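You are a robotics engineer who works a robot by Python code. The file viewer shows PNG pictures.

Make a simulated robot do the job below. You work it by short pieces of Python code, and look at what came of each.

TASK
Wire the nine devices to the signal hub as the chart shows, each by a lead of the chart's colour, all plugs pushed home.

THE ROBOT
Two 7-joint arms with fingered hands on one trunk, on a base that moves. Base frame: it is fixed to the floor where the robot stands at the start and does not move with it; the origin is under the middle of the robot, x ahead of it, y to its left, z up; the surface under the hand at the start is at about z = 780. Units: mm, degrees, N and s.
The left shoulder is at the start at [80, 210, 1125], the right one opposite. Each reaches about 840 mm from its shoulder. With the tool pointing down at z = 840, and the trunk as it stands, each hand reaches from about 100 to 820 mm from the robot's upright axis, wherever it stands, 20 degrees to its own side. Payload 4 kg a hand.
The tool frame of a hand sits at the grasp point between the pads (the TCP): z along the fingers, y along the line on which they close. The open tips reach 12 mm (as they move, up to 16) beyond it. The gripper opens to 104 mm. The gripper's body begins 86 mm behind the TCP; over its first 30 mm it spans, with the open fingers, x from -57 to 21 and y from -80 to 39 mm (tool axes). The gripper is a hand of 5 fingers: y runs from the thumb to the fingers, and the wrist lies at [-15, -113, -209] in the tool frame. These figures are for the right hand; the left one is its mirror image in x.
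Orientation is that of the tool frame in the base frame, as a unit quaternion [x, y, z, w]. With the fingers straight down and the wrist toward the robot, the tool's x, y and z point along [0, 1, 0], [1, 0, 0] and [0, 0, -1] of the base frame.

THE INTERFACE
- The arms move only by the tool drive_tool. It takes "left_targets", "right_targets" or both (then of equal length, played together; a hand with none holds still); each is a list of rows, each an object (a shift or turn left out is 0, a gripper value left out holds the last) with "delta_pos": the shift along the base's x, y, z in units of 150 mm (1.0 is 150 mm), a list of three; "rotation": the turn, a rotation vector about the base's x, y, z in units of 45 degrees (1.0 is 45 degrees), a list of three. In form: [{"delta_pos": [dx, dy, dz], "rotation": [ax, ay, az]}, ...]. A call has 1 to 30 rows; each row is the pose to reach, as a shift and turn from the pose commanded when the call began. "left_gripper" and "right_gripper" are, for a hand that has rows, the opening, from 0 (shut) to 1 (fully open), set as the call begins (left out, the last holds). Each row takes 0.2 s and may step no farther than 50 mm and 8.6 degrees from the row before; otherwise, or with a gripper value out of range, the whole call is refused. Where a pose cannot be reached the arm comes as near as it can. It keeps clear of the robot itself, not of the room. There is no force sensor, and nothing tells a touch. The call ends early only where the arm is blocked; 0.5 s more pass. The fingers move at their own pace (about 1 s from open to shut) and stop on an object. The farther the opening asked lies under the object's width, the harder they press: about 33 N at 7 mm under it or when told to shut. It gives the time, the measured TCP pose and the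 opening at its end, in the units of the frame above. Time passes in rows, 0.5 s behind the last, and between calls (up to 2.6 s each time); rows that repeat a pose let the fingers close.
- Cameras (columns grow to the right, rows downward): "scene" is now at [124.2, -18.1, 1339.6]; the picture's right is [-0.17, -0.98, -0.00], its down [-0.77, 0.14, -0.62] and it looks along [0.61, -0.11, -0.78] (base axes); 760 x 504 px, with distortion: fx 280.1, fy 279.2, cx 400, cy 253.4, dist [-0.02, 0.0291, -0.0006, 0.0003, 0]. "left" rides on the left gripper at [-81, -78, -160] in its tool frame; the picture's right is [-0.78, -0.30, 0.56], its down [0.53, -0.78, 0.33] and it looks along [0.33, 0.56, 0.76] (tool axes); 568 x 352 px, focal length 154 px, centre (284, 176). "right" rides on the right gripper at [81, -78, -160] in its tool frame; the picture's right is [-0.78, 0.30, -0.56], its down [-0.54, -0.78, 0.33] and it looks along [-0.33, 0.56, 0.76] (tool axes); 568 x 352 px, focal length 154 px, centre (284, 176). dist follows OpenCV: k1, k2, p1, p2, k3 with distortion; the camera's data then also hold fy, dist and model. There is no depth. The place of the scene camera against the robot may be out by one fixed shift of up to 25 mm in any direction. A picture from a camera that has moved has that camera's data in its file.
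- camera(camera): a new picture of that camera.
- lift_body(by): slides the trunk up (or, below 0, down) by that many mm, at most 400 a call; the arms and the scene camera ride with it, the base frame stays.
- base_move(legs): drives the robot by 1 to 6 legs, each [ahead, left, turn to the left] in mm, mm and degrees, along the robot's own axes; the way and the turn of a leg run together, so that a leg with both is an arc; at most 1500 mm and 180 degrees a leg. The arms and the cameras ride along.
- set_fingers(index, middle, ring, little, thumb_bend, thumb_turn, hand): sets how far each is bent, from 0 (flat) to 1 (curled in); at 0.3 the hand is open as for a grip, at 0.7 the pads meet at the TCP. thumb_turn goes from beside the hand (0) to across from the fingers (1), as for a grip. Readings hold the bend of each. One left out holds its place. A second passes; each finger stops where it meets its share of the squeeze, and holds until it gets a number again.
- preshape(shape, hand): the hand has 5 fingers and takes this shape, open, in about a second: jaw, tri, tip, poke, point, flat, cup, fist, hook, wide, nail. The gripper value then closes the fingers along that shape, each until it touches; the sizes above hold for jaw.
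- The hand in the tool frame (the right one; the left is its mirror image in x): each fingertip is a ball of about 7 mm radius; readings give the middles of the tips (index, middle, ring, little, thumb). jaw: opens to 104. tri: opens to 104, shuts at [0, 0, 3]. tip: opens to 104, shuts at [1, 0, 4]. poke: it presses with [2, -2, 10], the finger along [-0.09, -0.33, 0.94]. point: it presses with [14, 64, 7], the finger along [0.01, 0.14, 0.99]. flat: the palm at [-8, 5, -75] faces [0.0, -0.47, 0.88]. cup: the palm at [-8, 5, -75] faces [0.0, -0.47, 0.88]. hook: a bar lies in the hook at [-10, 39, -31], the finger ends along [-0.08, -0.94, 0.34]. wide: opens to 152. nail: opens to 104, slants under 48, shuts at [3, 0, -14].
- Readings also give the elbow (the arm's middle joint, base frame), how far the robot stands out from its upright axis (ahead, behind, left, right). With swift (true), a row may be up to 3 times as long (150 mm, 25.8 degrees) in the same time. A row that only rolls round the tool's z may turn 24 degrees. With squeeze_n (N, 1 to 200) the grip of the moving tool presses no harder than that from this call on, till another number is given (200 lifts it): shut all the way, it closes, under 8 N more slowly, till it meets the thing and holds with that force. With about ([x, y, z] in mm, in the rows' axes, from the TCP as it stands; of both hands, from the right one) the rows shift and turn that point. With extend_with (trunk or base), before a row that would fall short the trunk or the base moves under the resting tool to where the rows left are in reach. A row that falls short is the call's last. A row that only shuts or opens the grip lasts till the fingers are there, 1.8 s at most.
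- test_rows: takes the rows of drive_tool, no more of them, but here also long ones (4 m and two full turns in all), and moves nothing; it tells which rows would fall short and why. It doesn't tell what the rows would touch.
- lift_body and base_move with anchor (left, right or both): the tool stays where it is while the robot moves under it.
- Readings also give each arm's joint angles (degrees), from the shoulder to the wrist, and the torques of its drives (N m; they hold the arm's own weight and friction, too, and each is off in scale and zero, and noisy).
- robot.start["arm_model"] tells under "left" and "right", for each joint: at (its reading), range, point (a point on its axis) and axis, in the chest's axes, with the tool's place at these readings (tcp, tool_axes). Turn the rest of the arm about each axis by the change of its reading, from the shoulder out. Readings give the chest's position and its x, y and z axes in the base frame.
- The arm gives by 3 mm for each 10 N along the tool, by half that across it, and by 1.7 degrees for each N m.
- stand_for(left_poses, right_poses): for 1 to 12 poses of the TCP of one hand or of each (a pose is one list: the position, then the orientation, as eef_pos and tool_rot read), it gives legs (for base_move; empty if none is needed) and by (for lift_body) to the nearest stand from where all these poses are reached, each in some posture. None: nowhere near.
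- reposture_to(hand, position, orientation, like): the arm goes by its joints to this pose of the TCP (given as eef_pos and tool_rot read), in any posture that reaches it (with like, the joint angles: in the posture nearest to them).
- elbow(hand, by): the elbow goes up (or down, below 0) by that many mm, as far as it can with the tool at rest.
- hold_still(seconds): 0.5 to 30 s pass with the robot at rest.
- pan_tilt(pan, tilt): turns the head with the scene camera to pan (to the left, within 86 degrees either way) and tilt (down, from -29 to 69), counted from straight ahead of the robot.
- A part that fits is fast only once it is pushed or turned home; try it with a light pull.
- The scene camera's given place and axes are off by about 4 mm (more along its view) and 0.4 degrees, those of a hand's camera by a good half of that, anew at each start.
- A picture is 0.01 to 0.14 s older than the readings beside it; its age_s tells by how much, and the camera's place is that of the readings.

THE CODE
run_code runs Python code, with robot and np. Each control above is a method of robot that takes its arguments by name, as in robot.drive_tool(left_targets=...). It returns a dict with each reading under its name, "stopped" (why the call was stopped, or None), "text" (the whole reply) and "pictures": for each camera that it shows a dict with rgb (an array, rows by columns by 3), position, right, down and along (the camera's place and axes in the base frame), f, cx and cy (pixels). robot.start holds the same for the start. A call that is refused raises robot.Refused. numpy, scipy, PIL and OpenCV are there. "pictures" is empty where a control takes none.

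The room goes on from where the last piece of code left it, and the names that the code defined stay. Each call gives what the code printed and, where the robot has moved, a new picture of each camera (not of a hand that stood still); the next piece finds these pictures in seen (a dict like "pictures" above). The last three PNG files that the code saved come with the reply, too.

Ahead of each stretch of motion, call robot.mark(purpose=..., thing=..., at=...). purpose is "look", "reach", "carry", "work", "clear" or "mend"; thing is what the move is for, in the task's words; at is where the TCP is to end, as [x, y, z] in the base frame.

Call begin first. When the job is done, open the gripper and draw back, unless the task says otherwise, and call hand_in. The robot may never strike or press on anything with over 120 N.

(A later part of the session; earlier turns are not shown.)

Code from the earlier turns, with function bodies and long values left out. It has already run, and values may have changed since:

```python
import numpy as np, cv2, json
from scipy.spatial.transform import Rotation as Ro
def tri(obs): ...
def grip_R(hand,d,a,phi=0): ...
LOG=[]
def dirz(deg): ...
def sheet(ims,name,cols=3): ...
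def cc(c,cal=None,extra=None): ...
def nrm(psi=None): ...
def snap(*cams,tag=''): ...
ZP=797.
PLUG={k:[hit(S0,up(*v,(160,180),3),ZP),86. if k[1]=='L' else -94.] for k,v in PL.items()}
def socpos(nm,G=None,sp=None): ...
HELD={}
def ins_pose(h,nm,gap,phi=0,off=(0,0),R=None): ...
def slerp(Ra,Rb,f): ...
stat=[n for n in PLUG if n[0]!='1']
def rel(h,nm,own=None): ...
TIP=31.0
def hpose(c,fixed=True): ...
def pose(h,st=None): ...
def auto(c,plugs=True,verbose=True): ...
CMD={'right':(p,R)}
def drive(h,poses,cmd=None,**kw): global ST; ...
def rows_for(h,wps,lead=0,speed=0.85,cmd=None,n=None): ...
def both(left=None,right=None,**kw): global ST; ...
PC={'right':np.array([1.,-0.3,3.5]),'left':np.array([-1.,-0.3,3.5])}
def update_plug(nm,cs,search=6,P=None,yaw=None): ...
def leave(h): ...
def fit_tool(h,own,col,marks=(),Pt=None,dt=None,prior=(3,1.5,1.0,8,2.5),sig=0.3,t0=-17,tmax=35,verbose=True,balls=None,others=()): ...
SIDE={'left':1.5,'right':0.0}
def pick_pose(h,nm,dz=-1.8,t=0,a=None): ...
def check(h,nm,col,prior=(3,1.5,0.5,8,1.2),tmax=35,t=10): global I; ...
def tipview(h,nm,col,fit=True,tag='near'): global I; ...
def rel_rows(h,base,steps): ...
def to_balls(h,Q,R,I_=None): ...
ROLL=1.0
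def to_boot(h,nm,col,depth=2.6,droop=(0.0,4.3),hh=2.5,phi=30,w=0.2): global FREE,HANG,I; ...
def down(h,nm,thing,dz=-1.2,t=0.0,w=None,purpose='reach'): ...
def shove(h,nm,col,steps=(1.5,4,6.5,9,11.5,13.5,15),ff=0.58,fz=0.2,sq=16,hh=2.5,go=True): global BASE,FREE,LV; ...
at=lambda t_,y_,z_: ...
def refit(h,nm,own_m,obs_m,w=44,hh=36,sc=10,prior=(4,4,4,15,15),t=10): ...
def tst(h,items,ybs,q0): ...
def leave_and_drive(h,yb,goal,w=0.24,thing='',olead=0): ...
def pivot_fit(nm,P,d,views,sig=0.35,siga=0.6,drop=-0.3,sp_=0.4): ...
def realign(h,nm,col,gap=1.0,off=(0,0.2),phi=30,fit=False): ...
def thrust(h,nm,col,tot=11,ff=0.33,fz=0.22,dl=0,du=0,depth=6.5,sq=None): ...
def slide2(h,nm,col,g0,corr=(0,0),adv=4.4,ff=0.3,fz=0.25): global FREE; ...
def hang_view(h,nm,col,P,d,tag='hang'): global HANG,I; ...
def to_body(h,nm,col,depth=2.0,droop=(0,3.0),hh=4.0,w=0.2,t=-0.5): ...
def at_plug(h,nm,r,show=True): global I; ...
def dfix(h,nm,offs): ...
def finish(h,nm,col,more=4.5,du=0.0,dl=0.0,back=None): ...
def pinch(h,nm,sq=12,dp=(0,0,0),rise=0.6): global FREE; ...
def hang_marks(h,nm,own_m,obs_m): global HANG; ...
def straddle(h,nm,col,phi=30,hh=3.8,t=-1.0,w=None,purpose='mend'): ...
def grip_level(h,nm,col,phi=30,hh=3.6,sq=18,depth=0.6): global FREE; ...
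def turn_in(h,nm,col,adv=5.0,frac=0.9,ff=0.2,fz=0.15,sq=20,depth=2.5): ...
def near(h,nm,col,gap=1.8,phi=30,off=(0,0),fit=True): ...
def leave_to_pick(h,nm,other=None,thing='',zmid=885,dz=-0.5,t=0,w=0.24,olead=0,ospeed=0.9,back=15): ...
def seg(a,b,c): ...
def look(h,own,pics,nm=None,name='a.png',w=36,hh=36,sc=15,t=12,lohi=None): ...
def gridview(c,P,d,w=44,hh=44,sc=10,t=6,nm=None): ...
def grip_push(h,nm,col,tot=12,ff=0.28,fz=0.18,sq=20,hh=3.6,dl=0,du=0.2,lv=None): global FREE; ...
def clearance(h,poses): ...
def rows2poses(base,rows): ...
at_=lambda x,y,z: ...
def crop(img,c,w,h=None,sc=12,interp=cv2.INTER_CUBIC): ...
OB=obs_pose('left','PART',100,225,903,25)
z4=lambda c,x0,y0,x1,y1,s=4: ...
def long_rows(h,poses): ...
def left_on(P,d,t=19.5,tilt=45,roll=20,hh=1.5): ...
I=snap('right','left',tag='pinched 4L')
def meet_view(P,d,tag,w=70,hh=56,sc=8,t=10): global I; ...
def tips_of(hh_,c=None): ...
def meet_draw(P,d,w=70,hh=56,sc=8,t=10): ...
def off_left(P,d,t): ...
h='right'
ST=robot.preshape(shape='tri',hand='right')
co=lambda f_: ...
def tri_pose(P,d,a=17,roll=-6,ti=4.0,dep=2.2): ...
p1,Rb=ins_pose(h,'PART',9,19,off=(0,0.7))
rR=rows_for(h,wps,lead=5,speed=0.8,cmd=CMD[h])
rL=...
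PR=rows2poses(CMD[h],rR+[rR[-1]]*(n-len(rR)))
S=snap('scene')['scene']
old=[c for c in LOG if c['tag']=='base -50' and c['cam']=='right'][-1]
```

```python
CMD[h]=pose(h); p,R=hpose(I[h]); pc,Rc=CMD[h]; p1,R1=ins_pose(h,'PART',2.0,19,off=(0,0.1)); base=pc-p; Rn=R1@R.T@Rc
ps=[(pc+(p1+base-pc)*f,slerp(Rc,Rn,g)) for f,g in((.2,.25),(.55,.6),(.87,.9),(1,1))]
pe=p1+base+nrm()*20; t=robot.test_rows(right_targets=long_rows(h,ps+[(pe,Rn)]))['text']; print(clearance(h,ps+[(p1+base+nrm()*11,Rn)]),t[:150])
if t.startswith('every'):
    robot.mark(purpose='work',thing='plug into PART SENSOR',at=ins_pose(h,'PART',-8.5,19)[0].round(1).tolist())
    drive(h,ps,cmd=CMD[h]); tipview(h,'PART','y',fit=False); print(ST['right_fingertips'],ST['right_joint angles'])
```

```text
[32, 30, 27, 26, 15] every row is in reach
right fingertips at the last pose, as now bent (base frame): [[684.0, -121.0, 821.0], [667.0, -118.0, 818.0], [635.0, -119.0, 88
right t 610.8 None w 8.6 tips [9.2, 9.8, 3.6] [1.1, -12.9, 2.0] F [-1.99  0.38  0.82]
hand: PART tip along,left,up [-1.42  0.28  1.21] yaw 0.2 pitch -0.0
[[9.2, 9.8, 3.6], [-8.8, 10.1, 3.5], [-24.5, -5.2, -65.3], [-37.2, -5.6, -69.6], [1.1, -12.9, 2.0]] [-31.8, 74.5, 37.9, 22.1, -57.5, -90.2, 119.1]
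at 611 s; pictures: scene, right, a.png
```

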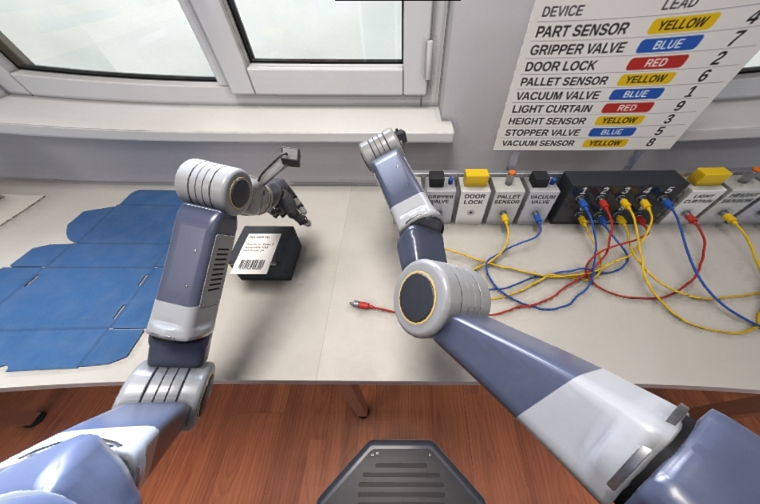

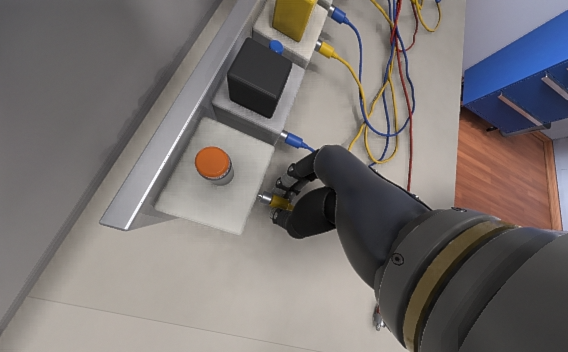

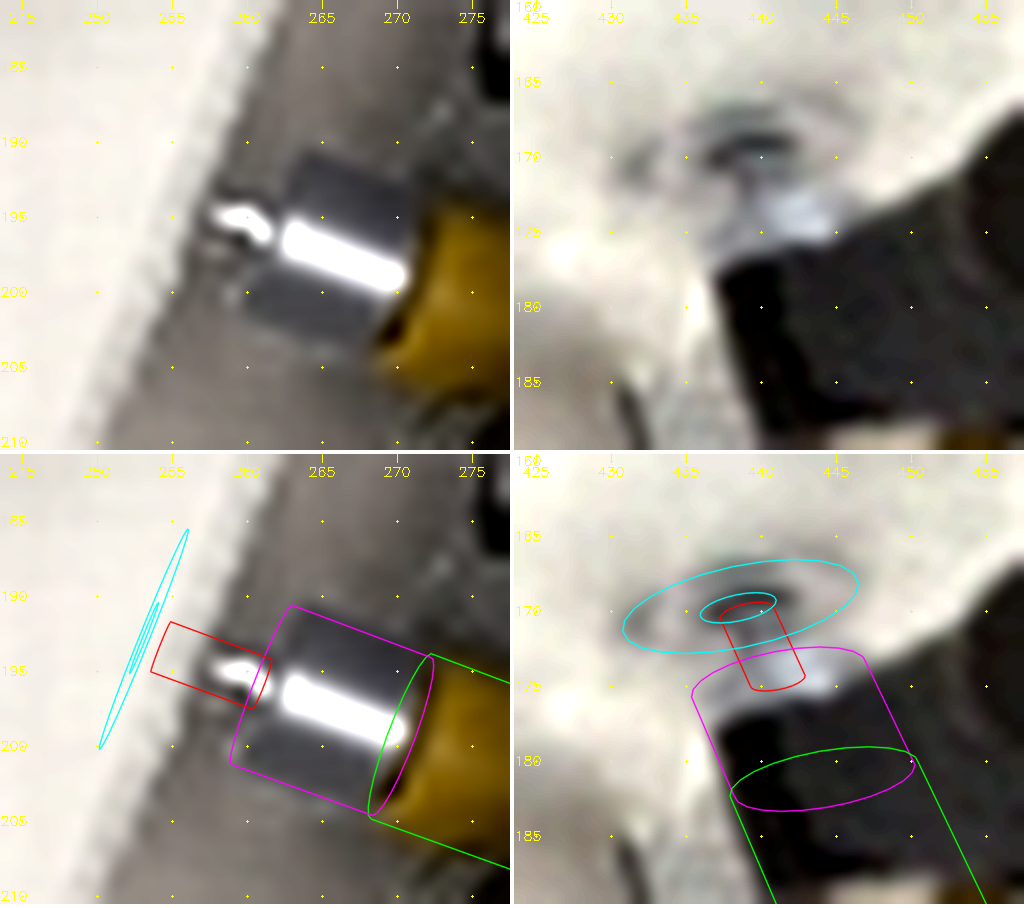

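```python
slide2(h,'PART','y',1.5,corr=(-0.25,-0.9),adv=5.0,ff=0.2,fz=0.0); print(ST['right_fingertips'],ST['right_joint angles'])
```

```text
right t 612.2 None w 8.6 tips [9.2, 9.8, 3.6] [-0.1, -11.5, 1.7] F [ 7.54  0.71 -0.09]
hand: PART tip along,left,up [ 4.19  0.74 -0.9 ] yaw 0.1 pitch -0.3
dx [-3.18  0.43  0.02 -0.19  0.14] P [ 2.36 -0.08 -1.78] d [96.57 -8.72 24.46] tip [32.3  -2.79  5.8 ] score 9.6
plug: PART tip along,left,up [ 1.01  0.46 -1.08] yaw 0.3 pitch -0.4
tipd 21.3
[[9.2, 9.8, 3.6], [-8.8, 10.1, 3.5], [-24.5, -5.2, -65.3], [-37.2, -5.6, -69.6], [-0.1, -11.5, 1.7]] [-29.7, 76.8, 37.6, 16.1, -57.6, -88.7, 121.4]
at 612 s; pictures: scene, right, a.png
```

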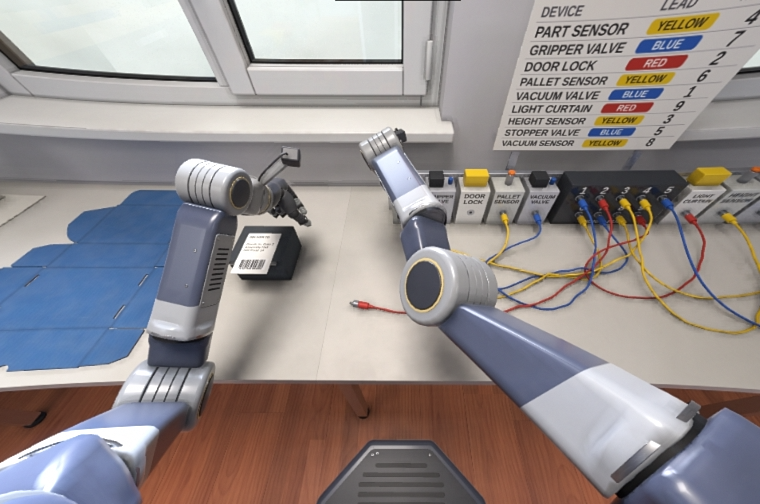

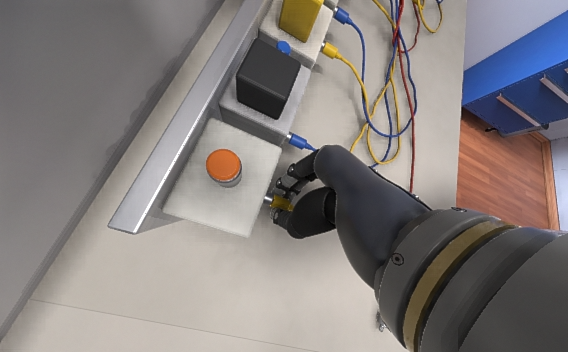

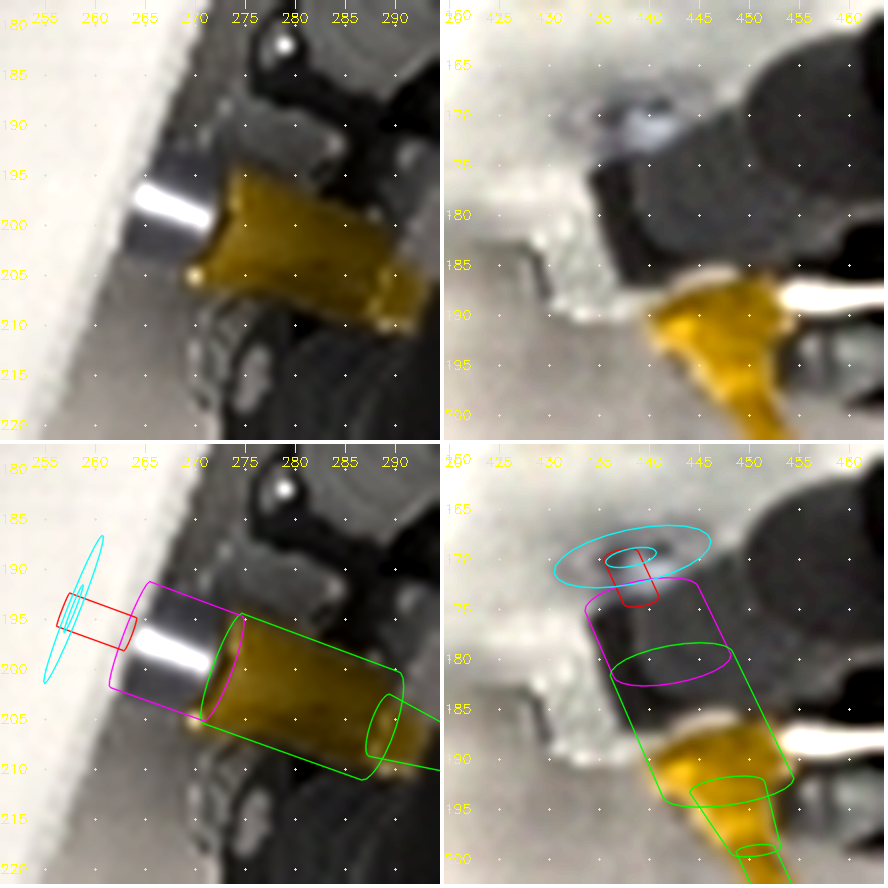

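```python
st=[(0.3,0,0.3),(1.8,0.15,0.6),(3.6,0.4,0.8),(5.4,0.65,0.9),(7.0,0.9,1.0)]
ps=rel_rows(h,CMD[h],st); t=robot.test_rows(right_targets=[{'delta_pos':((p_-CMD[h][0])/150).tolist(),'rotation':[0,0,0]} for p_,_ in ps+rel_rows(h,CMD[h],[(13,1.5,1)])])['text']; print(t[:200])
if t.startswith('every'):
    drive(h,ps,cmd=CMD[h],right_gripper=0.0,squeeze_n=22); print(ST['right_fingertips'],ST['right_joint angles'],ST.get('chest'))
    I=snap('right','left',tag='push PART')
    for c in I.values(): auto(c,verbose=False)
    rel(h,'PART',I[h]); P=socpos('PART')-nrm()*(TIP-8.5)
    a=gridview(I[h],P,nrm(),nm='PART',sc=10,hh=42,t=6);b=gridview(I['left'],P,nrm(),nm='PART',sc=10,hh=42,t=6); sheet([a[0],b[0],a[1],b[1]],'a.png',2)
```

```text
every row is in reach
right fingertips at the last pose, as now bent (base frame): [[683.0, -120.0, 821.0], [667.0, -116.0, 818.0], [635.0, -117.0, 882.0], [622.0, -115.0, 885.0], [678.0, -98.0, 828.0
right t 613.9 None w 8.1 tips [7.6, 10.2, 3.6] [-0.1, -11.5, 1.7] F [9.74 1.99 1.65]
[[7.6, 10.2, 3.6], [-8.8, 10.1, 3.5], [-24.6, -4.0, -64.8], [-37.2, -5.6, -69.6], [-0.1, -11.5, 1.7]] [-27.5, 79.5, 37.3, 9.4, -57.7, -87.1, 124.0] None
PART tip along,left,up [ 9.59  1.75 -0.47] yaw 0.1 pitch -0.5
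at 614 s; pictures: scene, right, a.png
```

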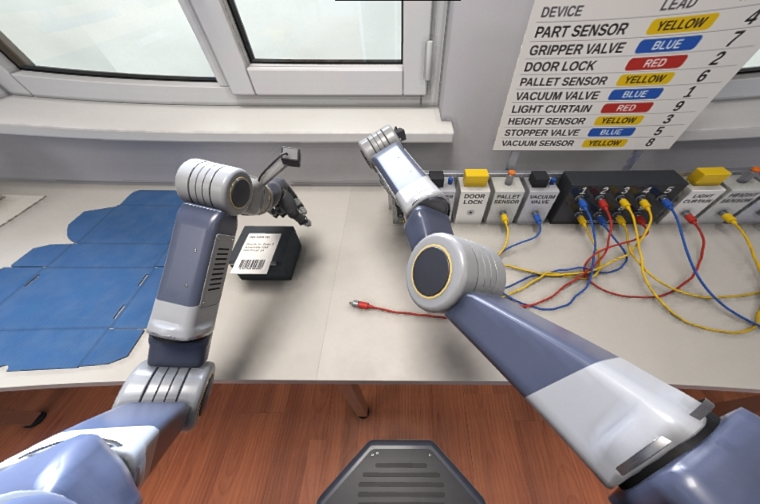

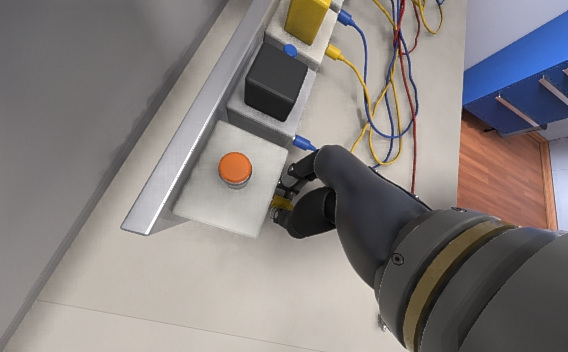

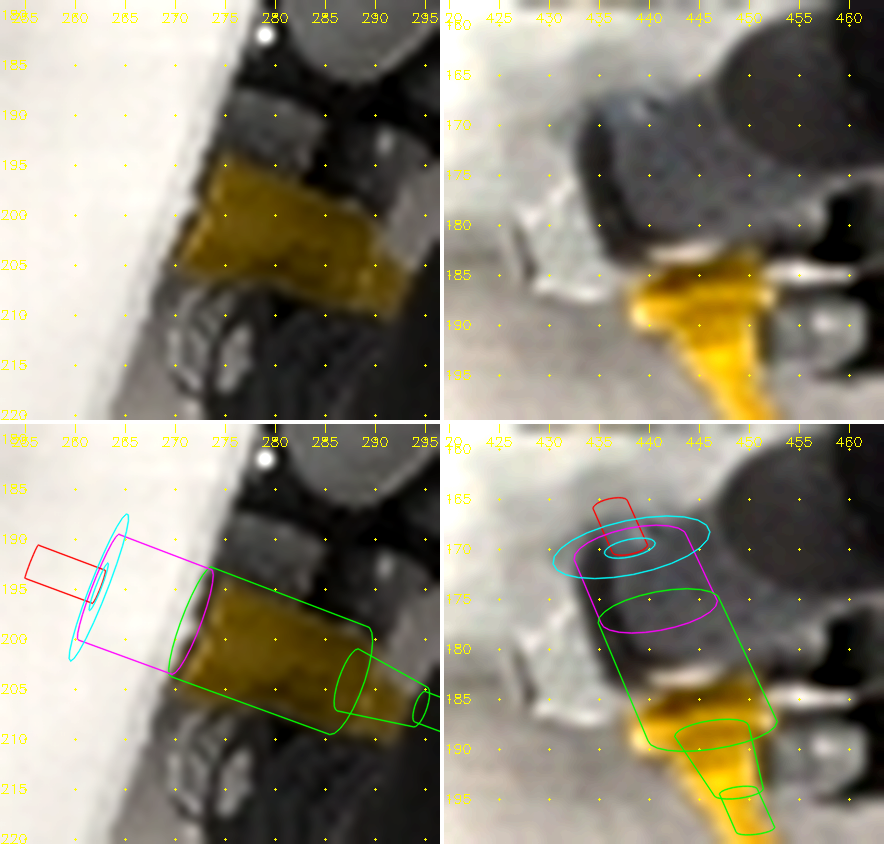

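```python
drive(h,rel_rows(h,CMD[h],[(2.0,-0.9,0),(4.2,-0.9,0),(4.2,-0.9,0)]),cmd=CMD[h]); print(ST['right_fingertips'],ST['right_joint angles'])
def seat2(nm,tag):
    global I
    I=snap('right','left',tag=tag)
    for c in I.values(): auto(c,verbose=False)
    rel(h,nm,I[h]); P=socpos(nm)-nrm()*(TIP-8.5)
    a=gridview(I[h],P,nrm(),nm=nm,sc=10,hh=42,t=3);b=gridview(I['left'],P,nrm(),nm=nm,sc=10,hh=42,t=3); sheet([a[0],b[0],a[1],b[1]],'a.png',2)
seat2('PART','press PART')
```

```text
right t 614.7 None w 8.1 tips [7.6, 10.2, 3.6] [-2.2, -12.2, 1.8] F [16.5   1.73  1.06]
[[7.6, 10.2, 3.6], [-8.8, 10.1, 3.5], [-24.6, -4.0, -64.8], [-37.2, -5.6, -69.6], [-2.2, -12.2, 1.8]] [-25.6, 81.6, 37.1, 4.2, -57.8, -85.9, 125.7]
PART tip along,left,up [11.48  0.8  -1.03] yaw 0.2 pitch -0.8
at 615 s; pictures: scene, a.png
```

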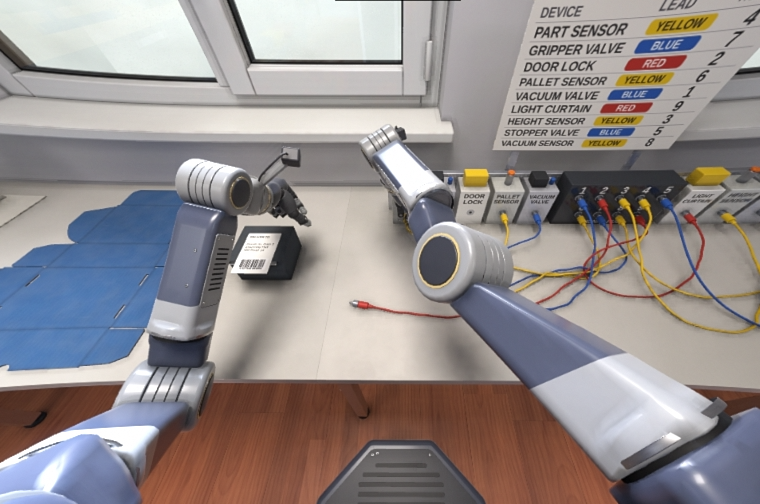

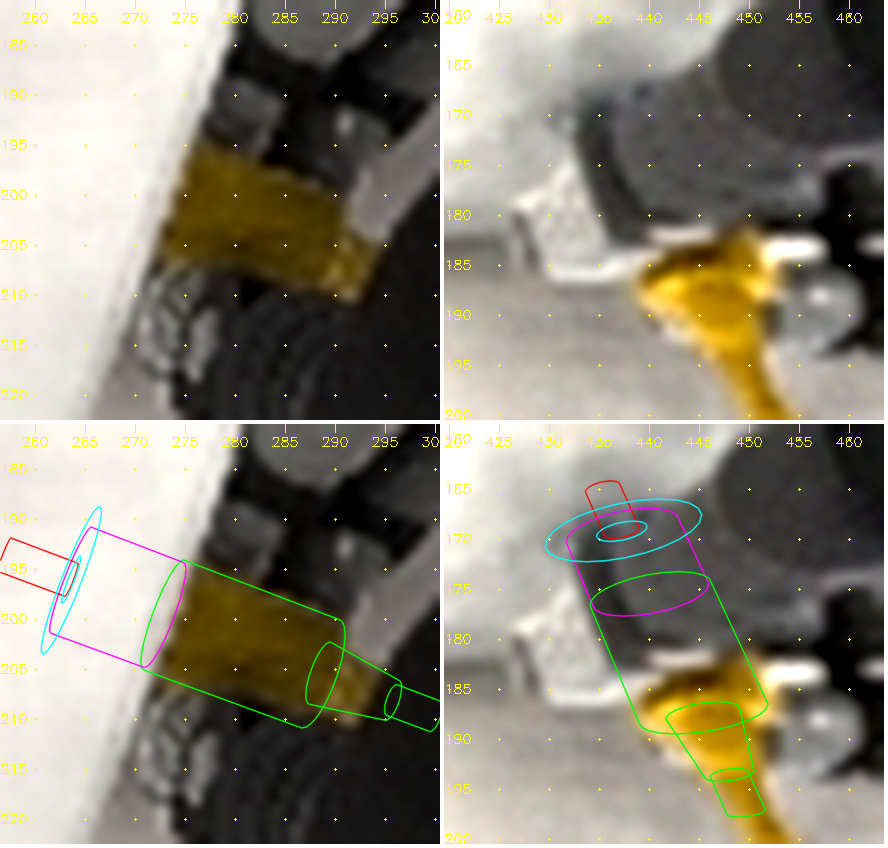

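```python
drive(h,rel_rows(h,CMD[h],[(-3,-0.3,0),(-6.5,-0.7,0),(-9,-1.0,0)]),cmd=CMD[h]); print(ST['right_fingertips'],ST['right_joint angles']); seat2('PART','pull PART')
```

```text
right t 615.6 None w 7.4 tips [8.6, 9.8, 4.6] [0.0, -12.2, 2.4] F [-0.86 -2.94  2.71]
[[8.6, 9.8, 4.6], [-7.2, 9.8, 2.8], [-24.6, -4.0, -64.8], [-37.2, -5.6, -69.6], [0.0, -12.2, 2.4]] [-29.3, 77.1, 37.3, 15.7, -57.3, -88.3, 121.3]
PART tip along,left,up [9.09 0.7  0.92] yaw 0.3 pitch 0.0
at 616 s; pictures: scene, a.png
```

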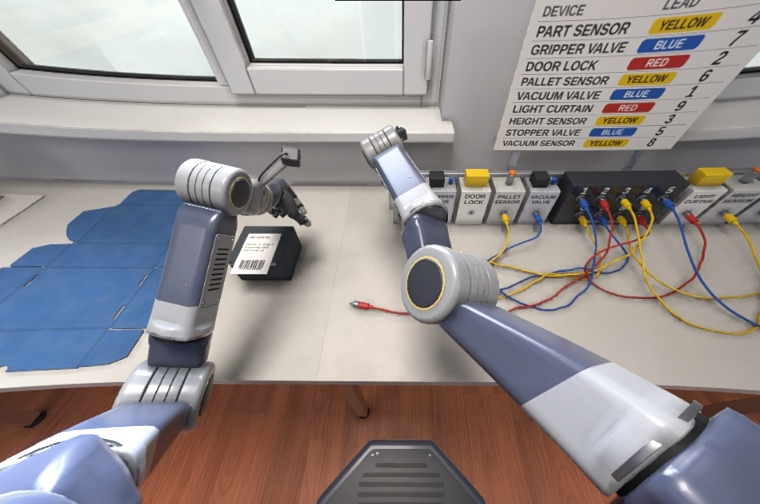

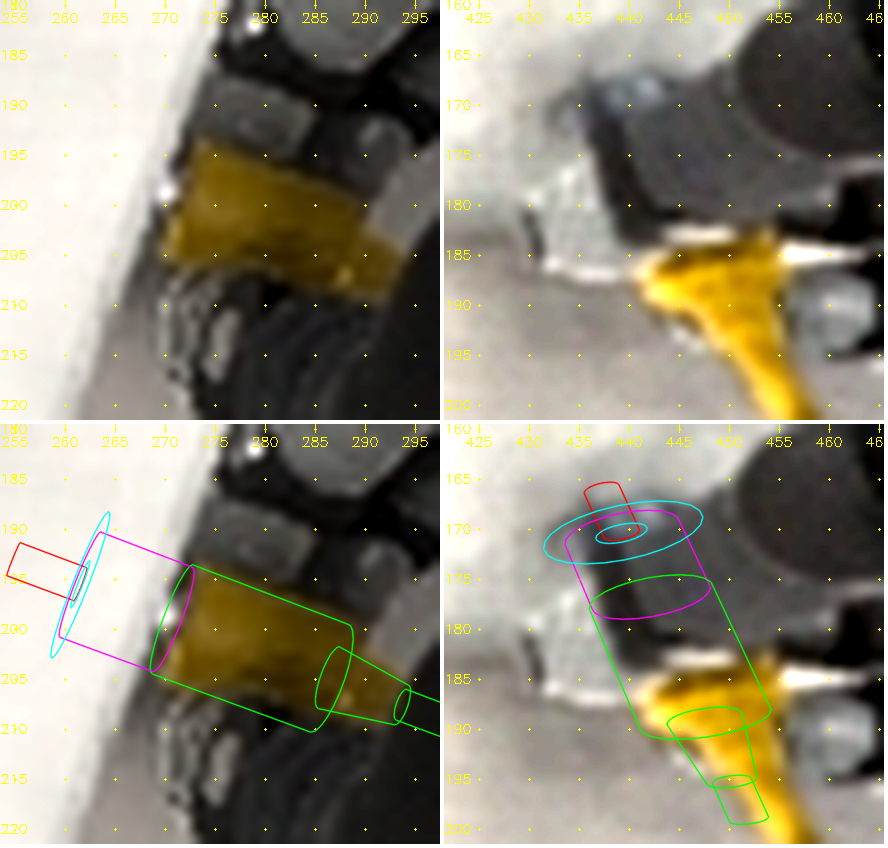

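```python
drive(h,rel_rows(h,CMD[h],[(-1.4,0.3,-0.5),(-2.6,0.5,-0.9)]),cmd=CMD[h]); print(ST['right_fingertips'],ST['right_joint angles']); seat2('PART','pull PART')
```

```text
right t 616.2 None w 6.9 tips [8.6, 9.8, 4.6] [2.0, -10.9, 1.1] F [-2.79 -2.93  1.49]
[[8.6, 9.8, 4.6], [-7.2, 8.3, 2.4], [-24.6, -4.0, -64.8], [-37.2, -5.6, -69.6], [2.0, -10.9, 1.1]] [-30.0, 76.4, 37.3, 17.3, -57.2, -88.7, 120.9]
PART tip along,left,up [7.11 1.14 0.75] yaw 0.1 pitch 0.1
at 616 s; pictures: scene, a.png
```

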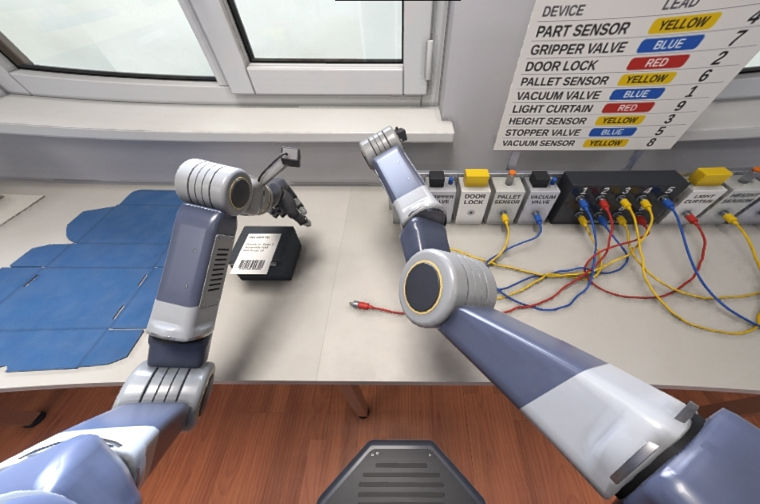

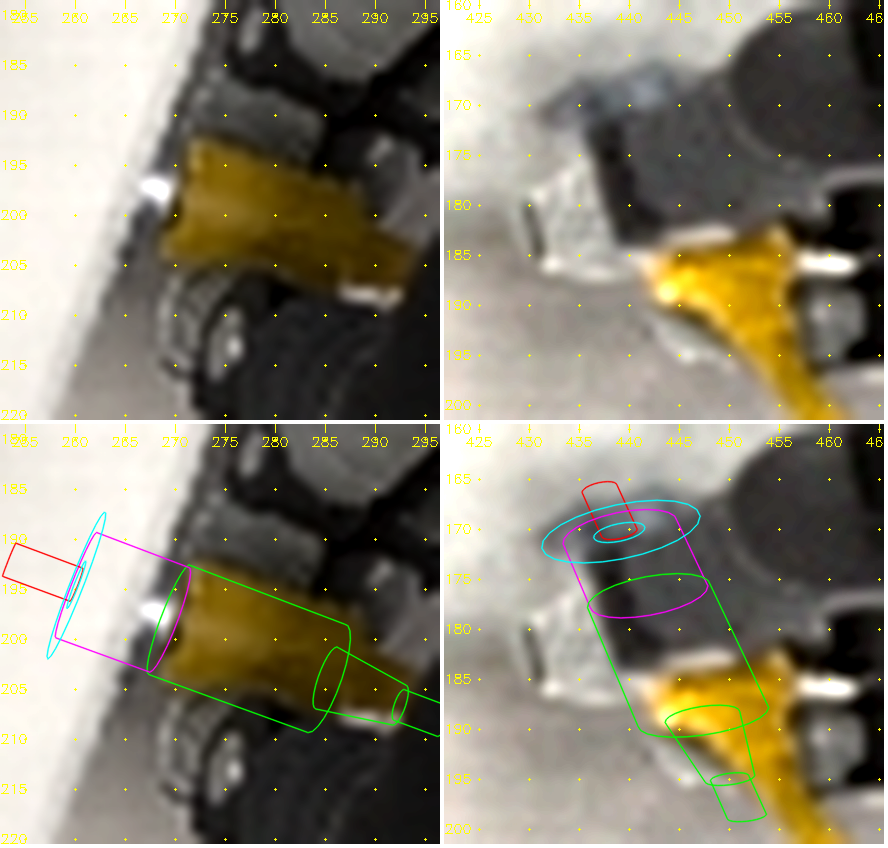

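```python
pc,Rc,upv=leave(h); update_plug('6L',[I['left']] if False else [S],P=np.array([445,-3,ZP]),yaw=72,search=8); pg,Rg=pick_pose(h,'6L',-0.5,0.5)
p2=pc+upv*50-nrm()*42; R2=slerp(Rc,Rg,.15); rows=rows_for(h,[(pc+upv*24-nrm()*6,Rc),(p2,R2)],lead=1,cmd=CMD[h],speed=0.9)
robot.mark(purpose='clear',thing='yellow plug in PART SENSOR',at=p2.round(1).tolist()); both(right=rows,right_gripper=0.28); CMD[h]=pose(h)
I=snap('right','left',tag='left PART')
for c in I.values(): auto(c,verbose=False)
ims=[gridview(I[c],socpos(nm)-nrm()*(TIP-8.5),nrm(),nm=nm,sc=9,hh=44,w=46,t=3) for c,nm in(('right','PART'),('right','GRIP'),('left','PART'))]; sheet([x[i] for i in(0,1) for x in ims],'a.png',3)
```

```text
6L [441.94  -0.3  789.29] 73.6 q 0.063 moved [ 0.59 13.31]
rows 8 t 619.5 None right [624.8, -124.7, 869.5] w 28.7 q [-40.  66.  38.  52. -57. -95.  95.] el [ 268. -100.  983.]
at 620 s; pictures: scene, right, a.png
```

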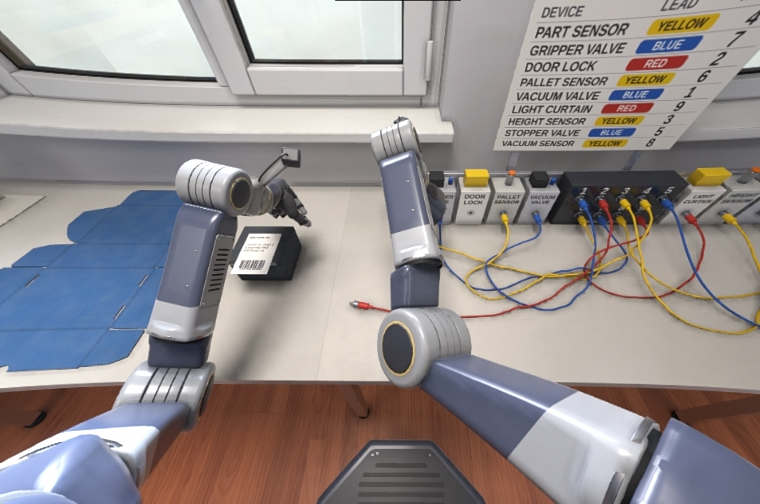

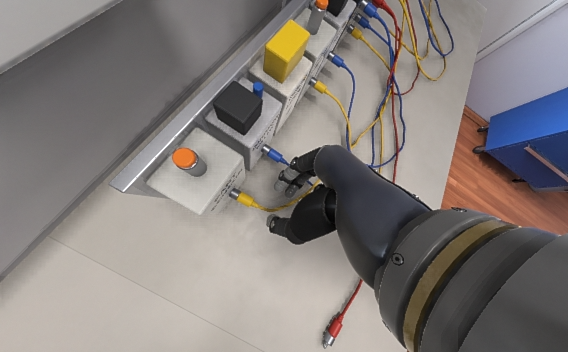

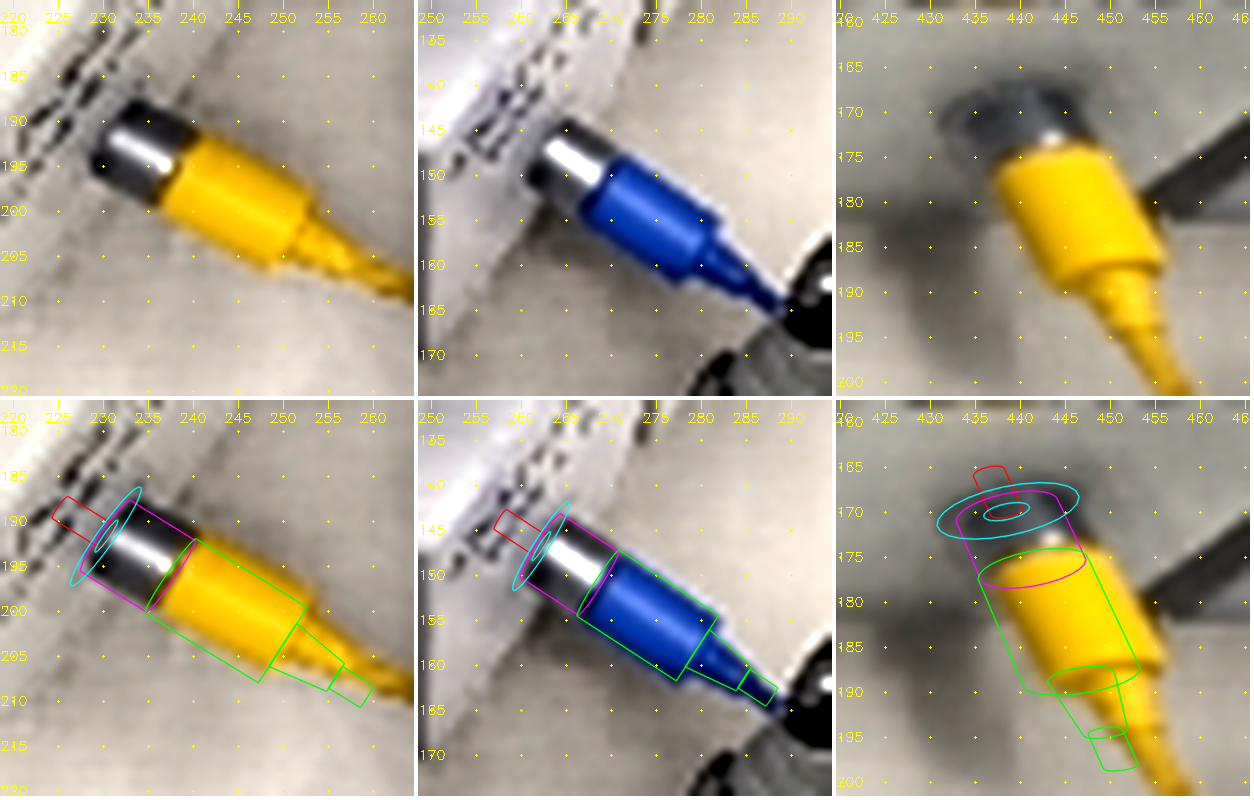

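```python
def seated(c,nm,sc=9,w=40,hh=40,depth=8.5):
    return gridview(c,socpos(nm)-nrm()*(TIP-depth),nrm(),nm=nm,sc=sc,hh=hh,w=w,t=3)
ra=[c for c in LOG if c['tag']=='pre PART' and c['cam']=='right'][-1]; rb=[c for c in LOG if c['tag']=='ctx' and c['cam']=='right'][-1]; auto(rb,verbose=False)
S=snap('scene')['scene']; auto(S,verbose=False)
ims=[seated(ra,'PALLET'),seated(ra,'VACV'),seated(rb,'P9'),seated(rb,'P4')]; sheet([x[i] for i in(0,1) for x in ims],'a.png',4)
ims=[seated(S,nm) for nm in('P3','P4','P5','P9')]; sheet([x[i] for i in(0,1) for x in ims],'b.png',4)
print([(c['id'],c['cam'],c['tag']) for c in LOG if c['tag'].startswith('home')])
```

```text
[(112, 'left', 'home P6'), (113, 'right', 'home P6'), (220, 'left', 'home P1'), (221, 'right', 'home P1'), (247, 'right', 'home P8'), (248, 'left', 'home P8'), (298, 'right', 'home P9'), (299, 'left', 'home P9'), (330, 'left', 'home P4'), (331, 'right', 'home P4'), (350, 'left', 'home VACS'), (351, 'right', 'home VACS'), (368, 'left', 'home STOP'), (369, 'right', 'home STOP'), (389, 'left', 'home HEIGHT'), (390, 'right', 'home HEIGHT'), (416, 'right', 'home P5'), (417, 'left', 'home P5'), (433, 'right', 'home P3'), (434, 'left', 'home P3'), (456, 'right', 'home VACV'), (457, 'left', 'home VACV'), (515, 'left', 'home PALLET'), (516, 'right', 'home PALLET')]
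at 620 s; pictures: a.png, b.png
```

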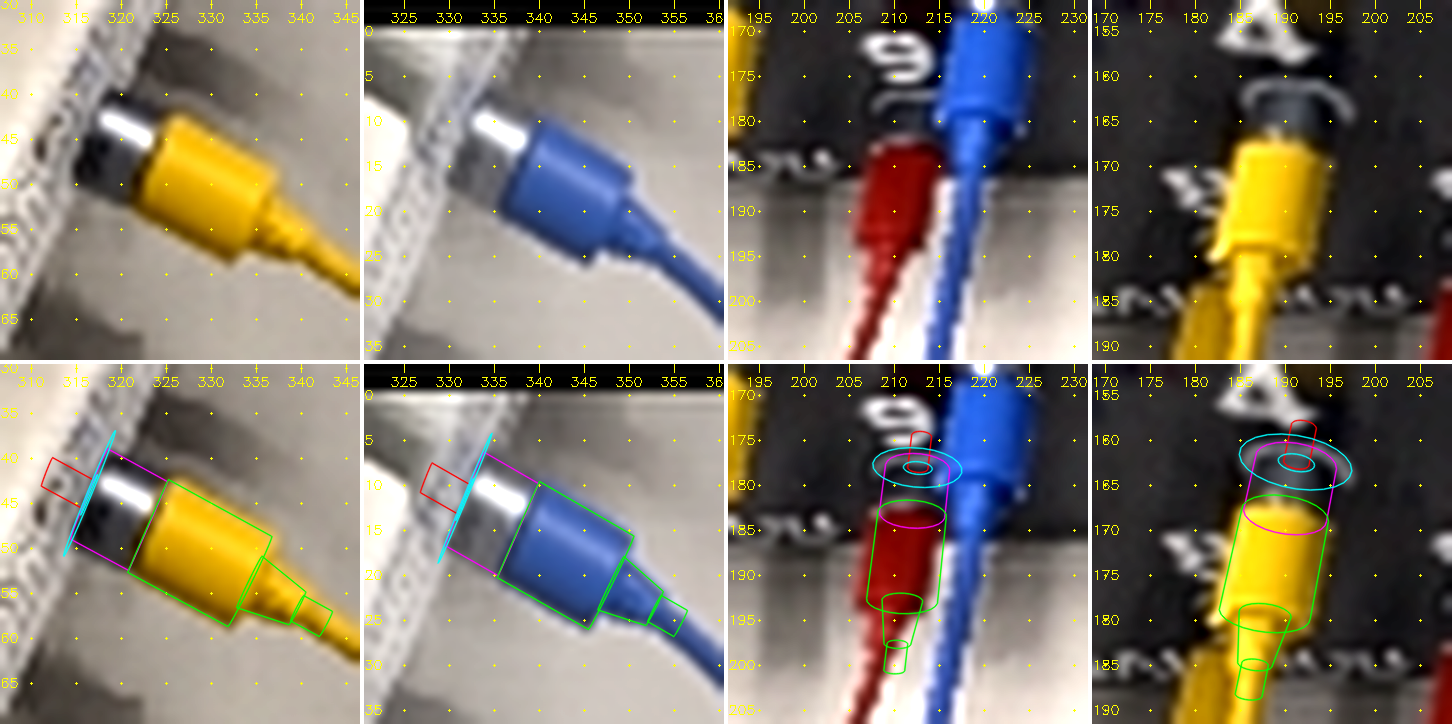

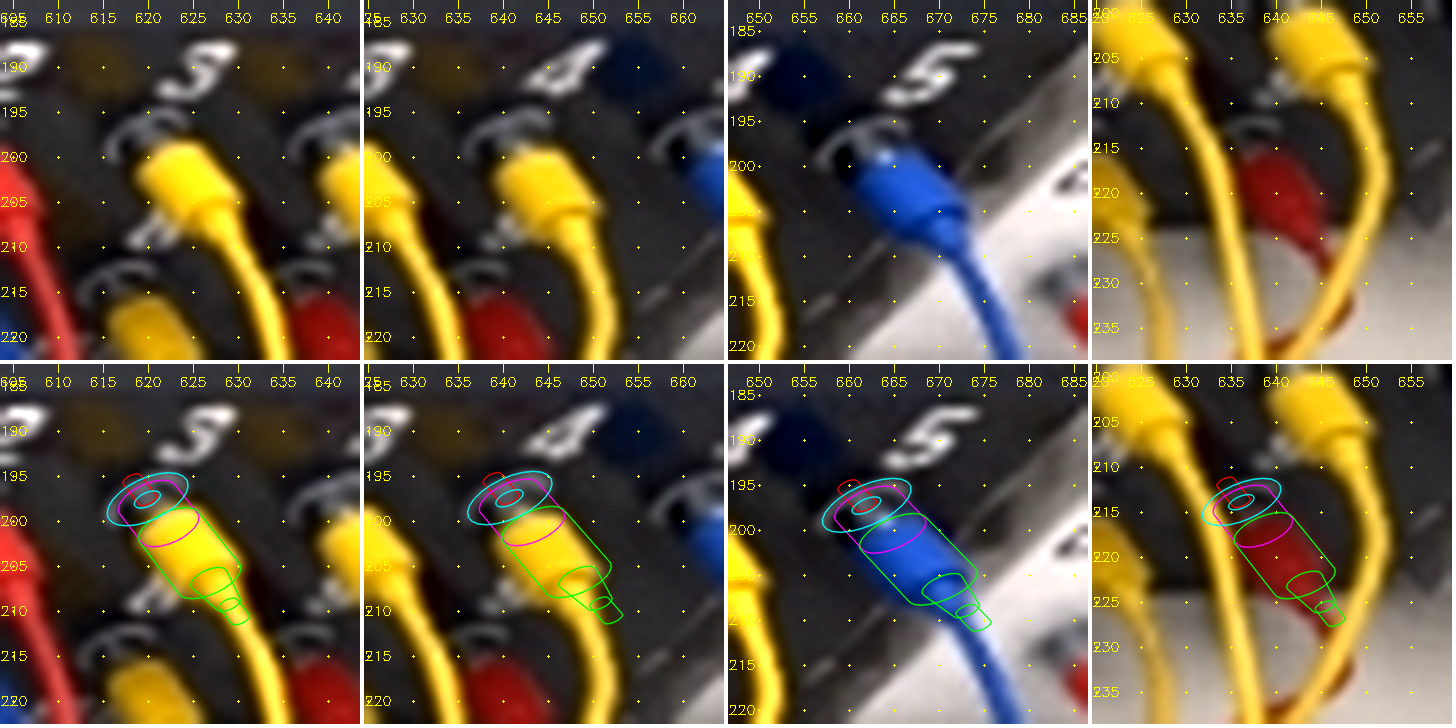

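```python
update_plug('6L',[S,I['right']]); P6,y6=PLUG['6L']; d6=dirz(y6)
ims=[gridview(c,P6,d6,w=50,hh=40,sc=9,t=3) for c in(S,I['right'])]; sheet([x[i] for i in(0,1) for x in ims],'a.png',2)
def sleeve_pose(P,d,t=19.5,dz=-0.5,a=24):
    R=grip_R('left',-d,a,ROLL); return P+d*t+np.cross([0,0,1.],-d)*SIDE['left']+[0,0,dz]-R@PC['left'],R
pg,Rg=sleeve_pose(P6,d6); Pm=P6+[0,0,30]; Rroll=Ro.from_rotvec(-d6*np.radians(-28)).as_matrix(); Rl=Rroll@Rg; pl=Pm+Rroll@(pg-P6)
p3,R3,v3=tri_pose(Pm,d6,a=19,roll=-4,ti=4.5); pw=p3-d6*85+[0,0,32]
print(pg,pl,p3,pw,'left up',-(Rl[:,2]-d6*(Rl[:,2]@d6)))
CL,CR=np.array([-81,-78,-160.]),np.array([81,-78,-160.])
print('cams pick/wait',np.linalg.norm(pg+Rg@CL-pw-R3@CR),'meet',np.linalg.norm(pl+Rl@CL-p3-R3@CR),(pl+Rl@CL).round(),(p3+R3@CR).round())
print(robot.test_rows(left_targets=long_rows('left',[(pg+[0,0,50],Rg),(pg,Rg),(pl,Rl),(pl,Rl)]),right_targets=long_rows('right',[(pw,R3),(pw,R3),(p3-d6*20+v3*20,R3),(p3,R3)]))['text'][:400])
```

```text
6L [441.62  -0.21 789.29] 75.5 q 0.072 moved [-0.32  0.09]
[447.82  20.74 791.59] [448.78  20.49 820.97] [441.17  -3.69 818.82] [419.87 -85.98 850.82] left up [ 0.43 -0.11  0.8 ]
cams pick/wait 93.35812799804813 meet 113.1819325497893 [ 465.    7. 1015.] [360.  43. 991.]
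every row is in reach
left fingertips at the last pose, as now bent (base frame): [[465.0, 16.0, 808.0], [472.0, 44.0, 858.0], [475.0, 62.0, 861.0], [478.0, 74.0, 862.0], [432.0, 25.0, 829.0]]
right fingertips at the last pose, as now bent (base frame): [[467.0, 0.0, 822.0], [464.0, -17.0, 816.0], [424.0, -42.0, 864.0], [419.0, -54.0, 867.0], [424.0, 3.0, 817.0]]
at 620 s; pictures: scene, a.png
```

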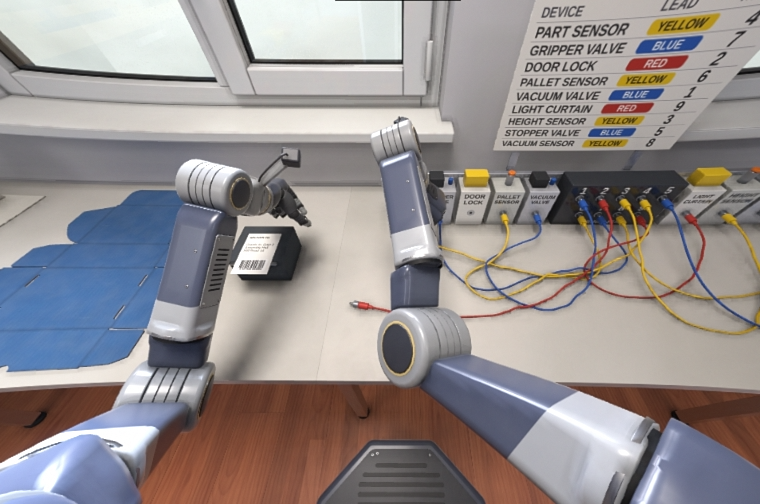

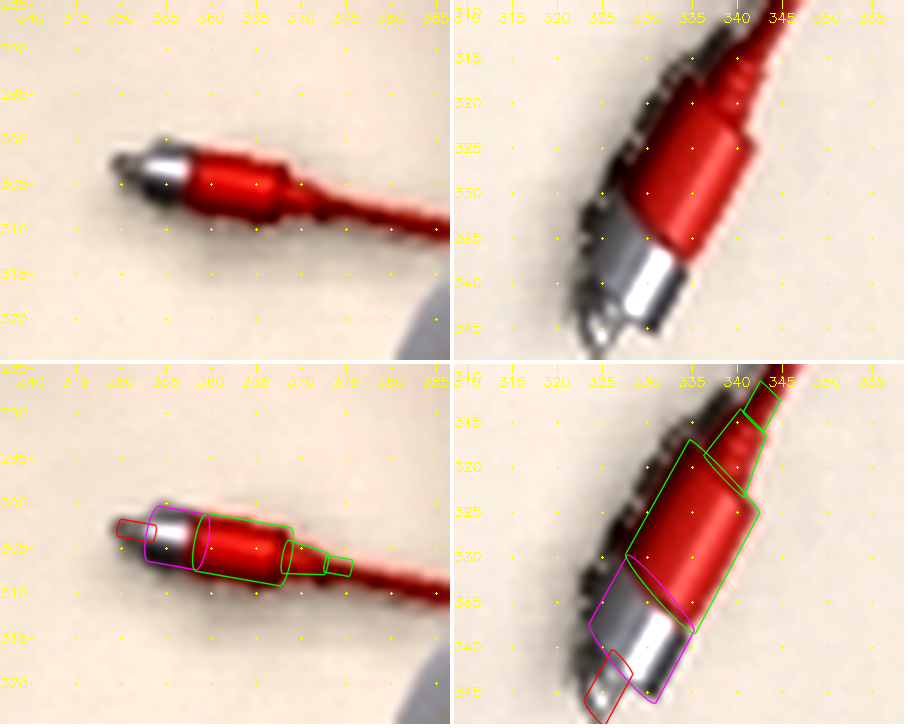

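```python
PLUG['6L'][1]=75.8; P6,y6=PLUG['6L']; d6=dirz(y6); pg,Rg=sleeve_pose(P6,d6); pw=p3-d6*100+[0,0,34]
L0=pose('left'); R0_=pose('right')
rR=rows_for('right',[((R0_[0]+pw)/2+[0,-10,12],slerp(R0_[1],R3,.55)),(pw,R3)],speed=0.9)
rL=rows_for('left',[(pg+[22,22,62],slerp(L0[1],Rg,.9)),(pg+[1,1,24],Rg),(pg,Rg)],speed=0.8)
n=max(len(rR),len(rL)); PR=rows2poses(R0_,rR+[rR[-1]]*(n-len(rR))); PL=rows2poses(L0,rL+[rL[-1]]*(n-len(rL))); print(len(rR),len(rL))
cam_=[int(np.linalg.norm(a[0]+a[1]@CL-b[0]-b[1]@CR)) for a,b in zip(PL,PR)]; print('cams',cam_); print(clearance('right',PR[:5]))
t=robot.test_rows(left_targets=rL+[rL[-1]]*(n-len(rL)),right_targets=rR+[rR[-1]]*(n-len(rR)))['text']; print(t[:40])
if t.startswith('every') and min(cam_)>90:
    robot.mark(purpose='reach',thing='loose plug of the red lead from port 2',at=pg.round(1).tolist()); FREE=both(left=rL,right=rR); CMD['left']=pose('left'); CMD['right']=pose('right')
    if '6L' in stat: stat.remove('6L')
    meet_view(P6,d6,'at 6L',t=10,w=70,hh=56)
    p,R=hpose(I['left']); Pt,dt=fit_tool('left',I['left'],'r',Pt=R.T@(P6-p),dt=R.T@d6,prior=(2.5,2.5,0.3,4,0.4),verbose=False); Q,dq=p+R@Pt,R@dt
    for X in(P6,Q): q=p+R@PC['left']-X; print('pinch centre along, to index, up',np.round([q@d6,q@np.cross([0,0,1.],-d6),q[2]],1))
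    print(np.degrees(np.arctan2(dq[1],dq[0])),ST['left_fingertips'])
```

```text
14 12
cams [215, 208, 197, 189, 179, 168, 155, 140, 125, 113, 106, 105, 106, 106]
[48, 54, 65, 78, 91]
every row is in reach
left fingertips at
rows 14 t 622.7 None left [448.4, 21.6, 793.2] w 26.8 q [ 46.  11. -48. 110.  31. -81.   7.] el [110. 189. 823.] right [419.0, -101.5, 855.5] w 28.7 q [-62.  12.  32. 122. -18. -88.  38.] el [  78. -221.  823.]
pinch centre along, to index, up [20.7  2.2  0. ]
pinch centre along, to index, up [20.2  2.5 -0. ]
77.07279852955821 [[0.2, 19.8, 3.9], [9.4, -3.8, -46.9], [25.5, -7.6, -55.9], [36.6, -7.8, -61.7], [-0.8, -20.2, 2.4]]
at 623 s; pictures: scene, right, left, a.png
```

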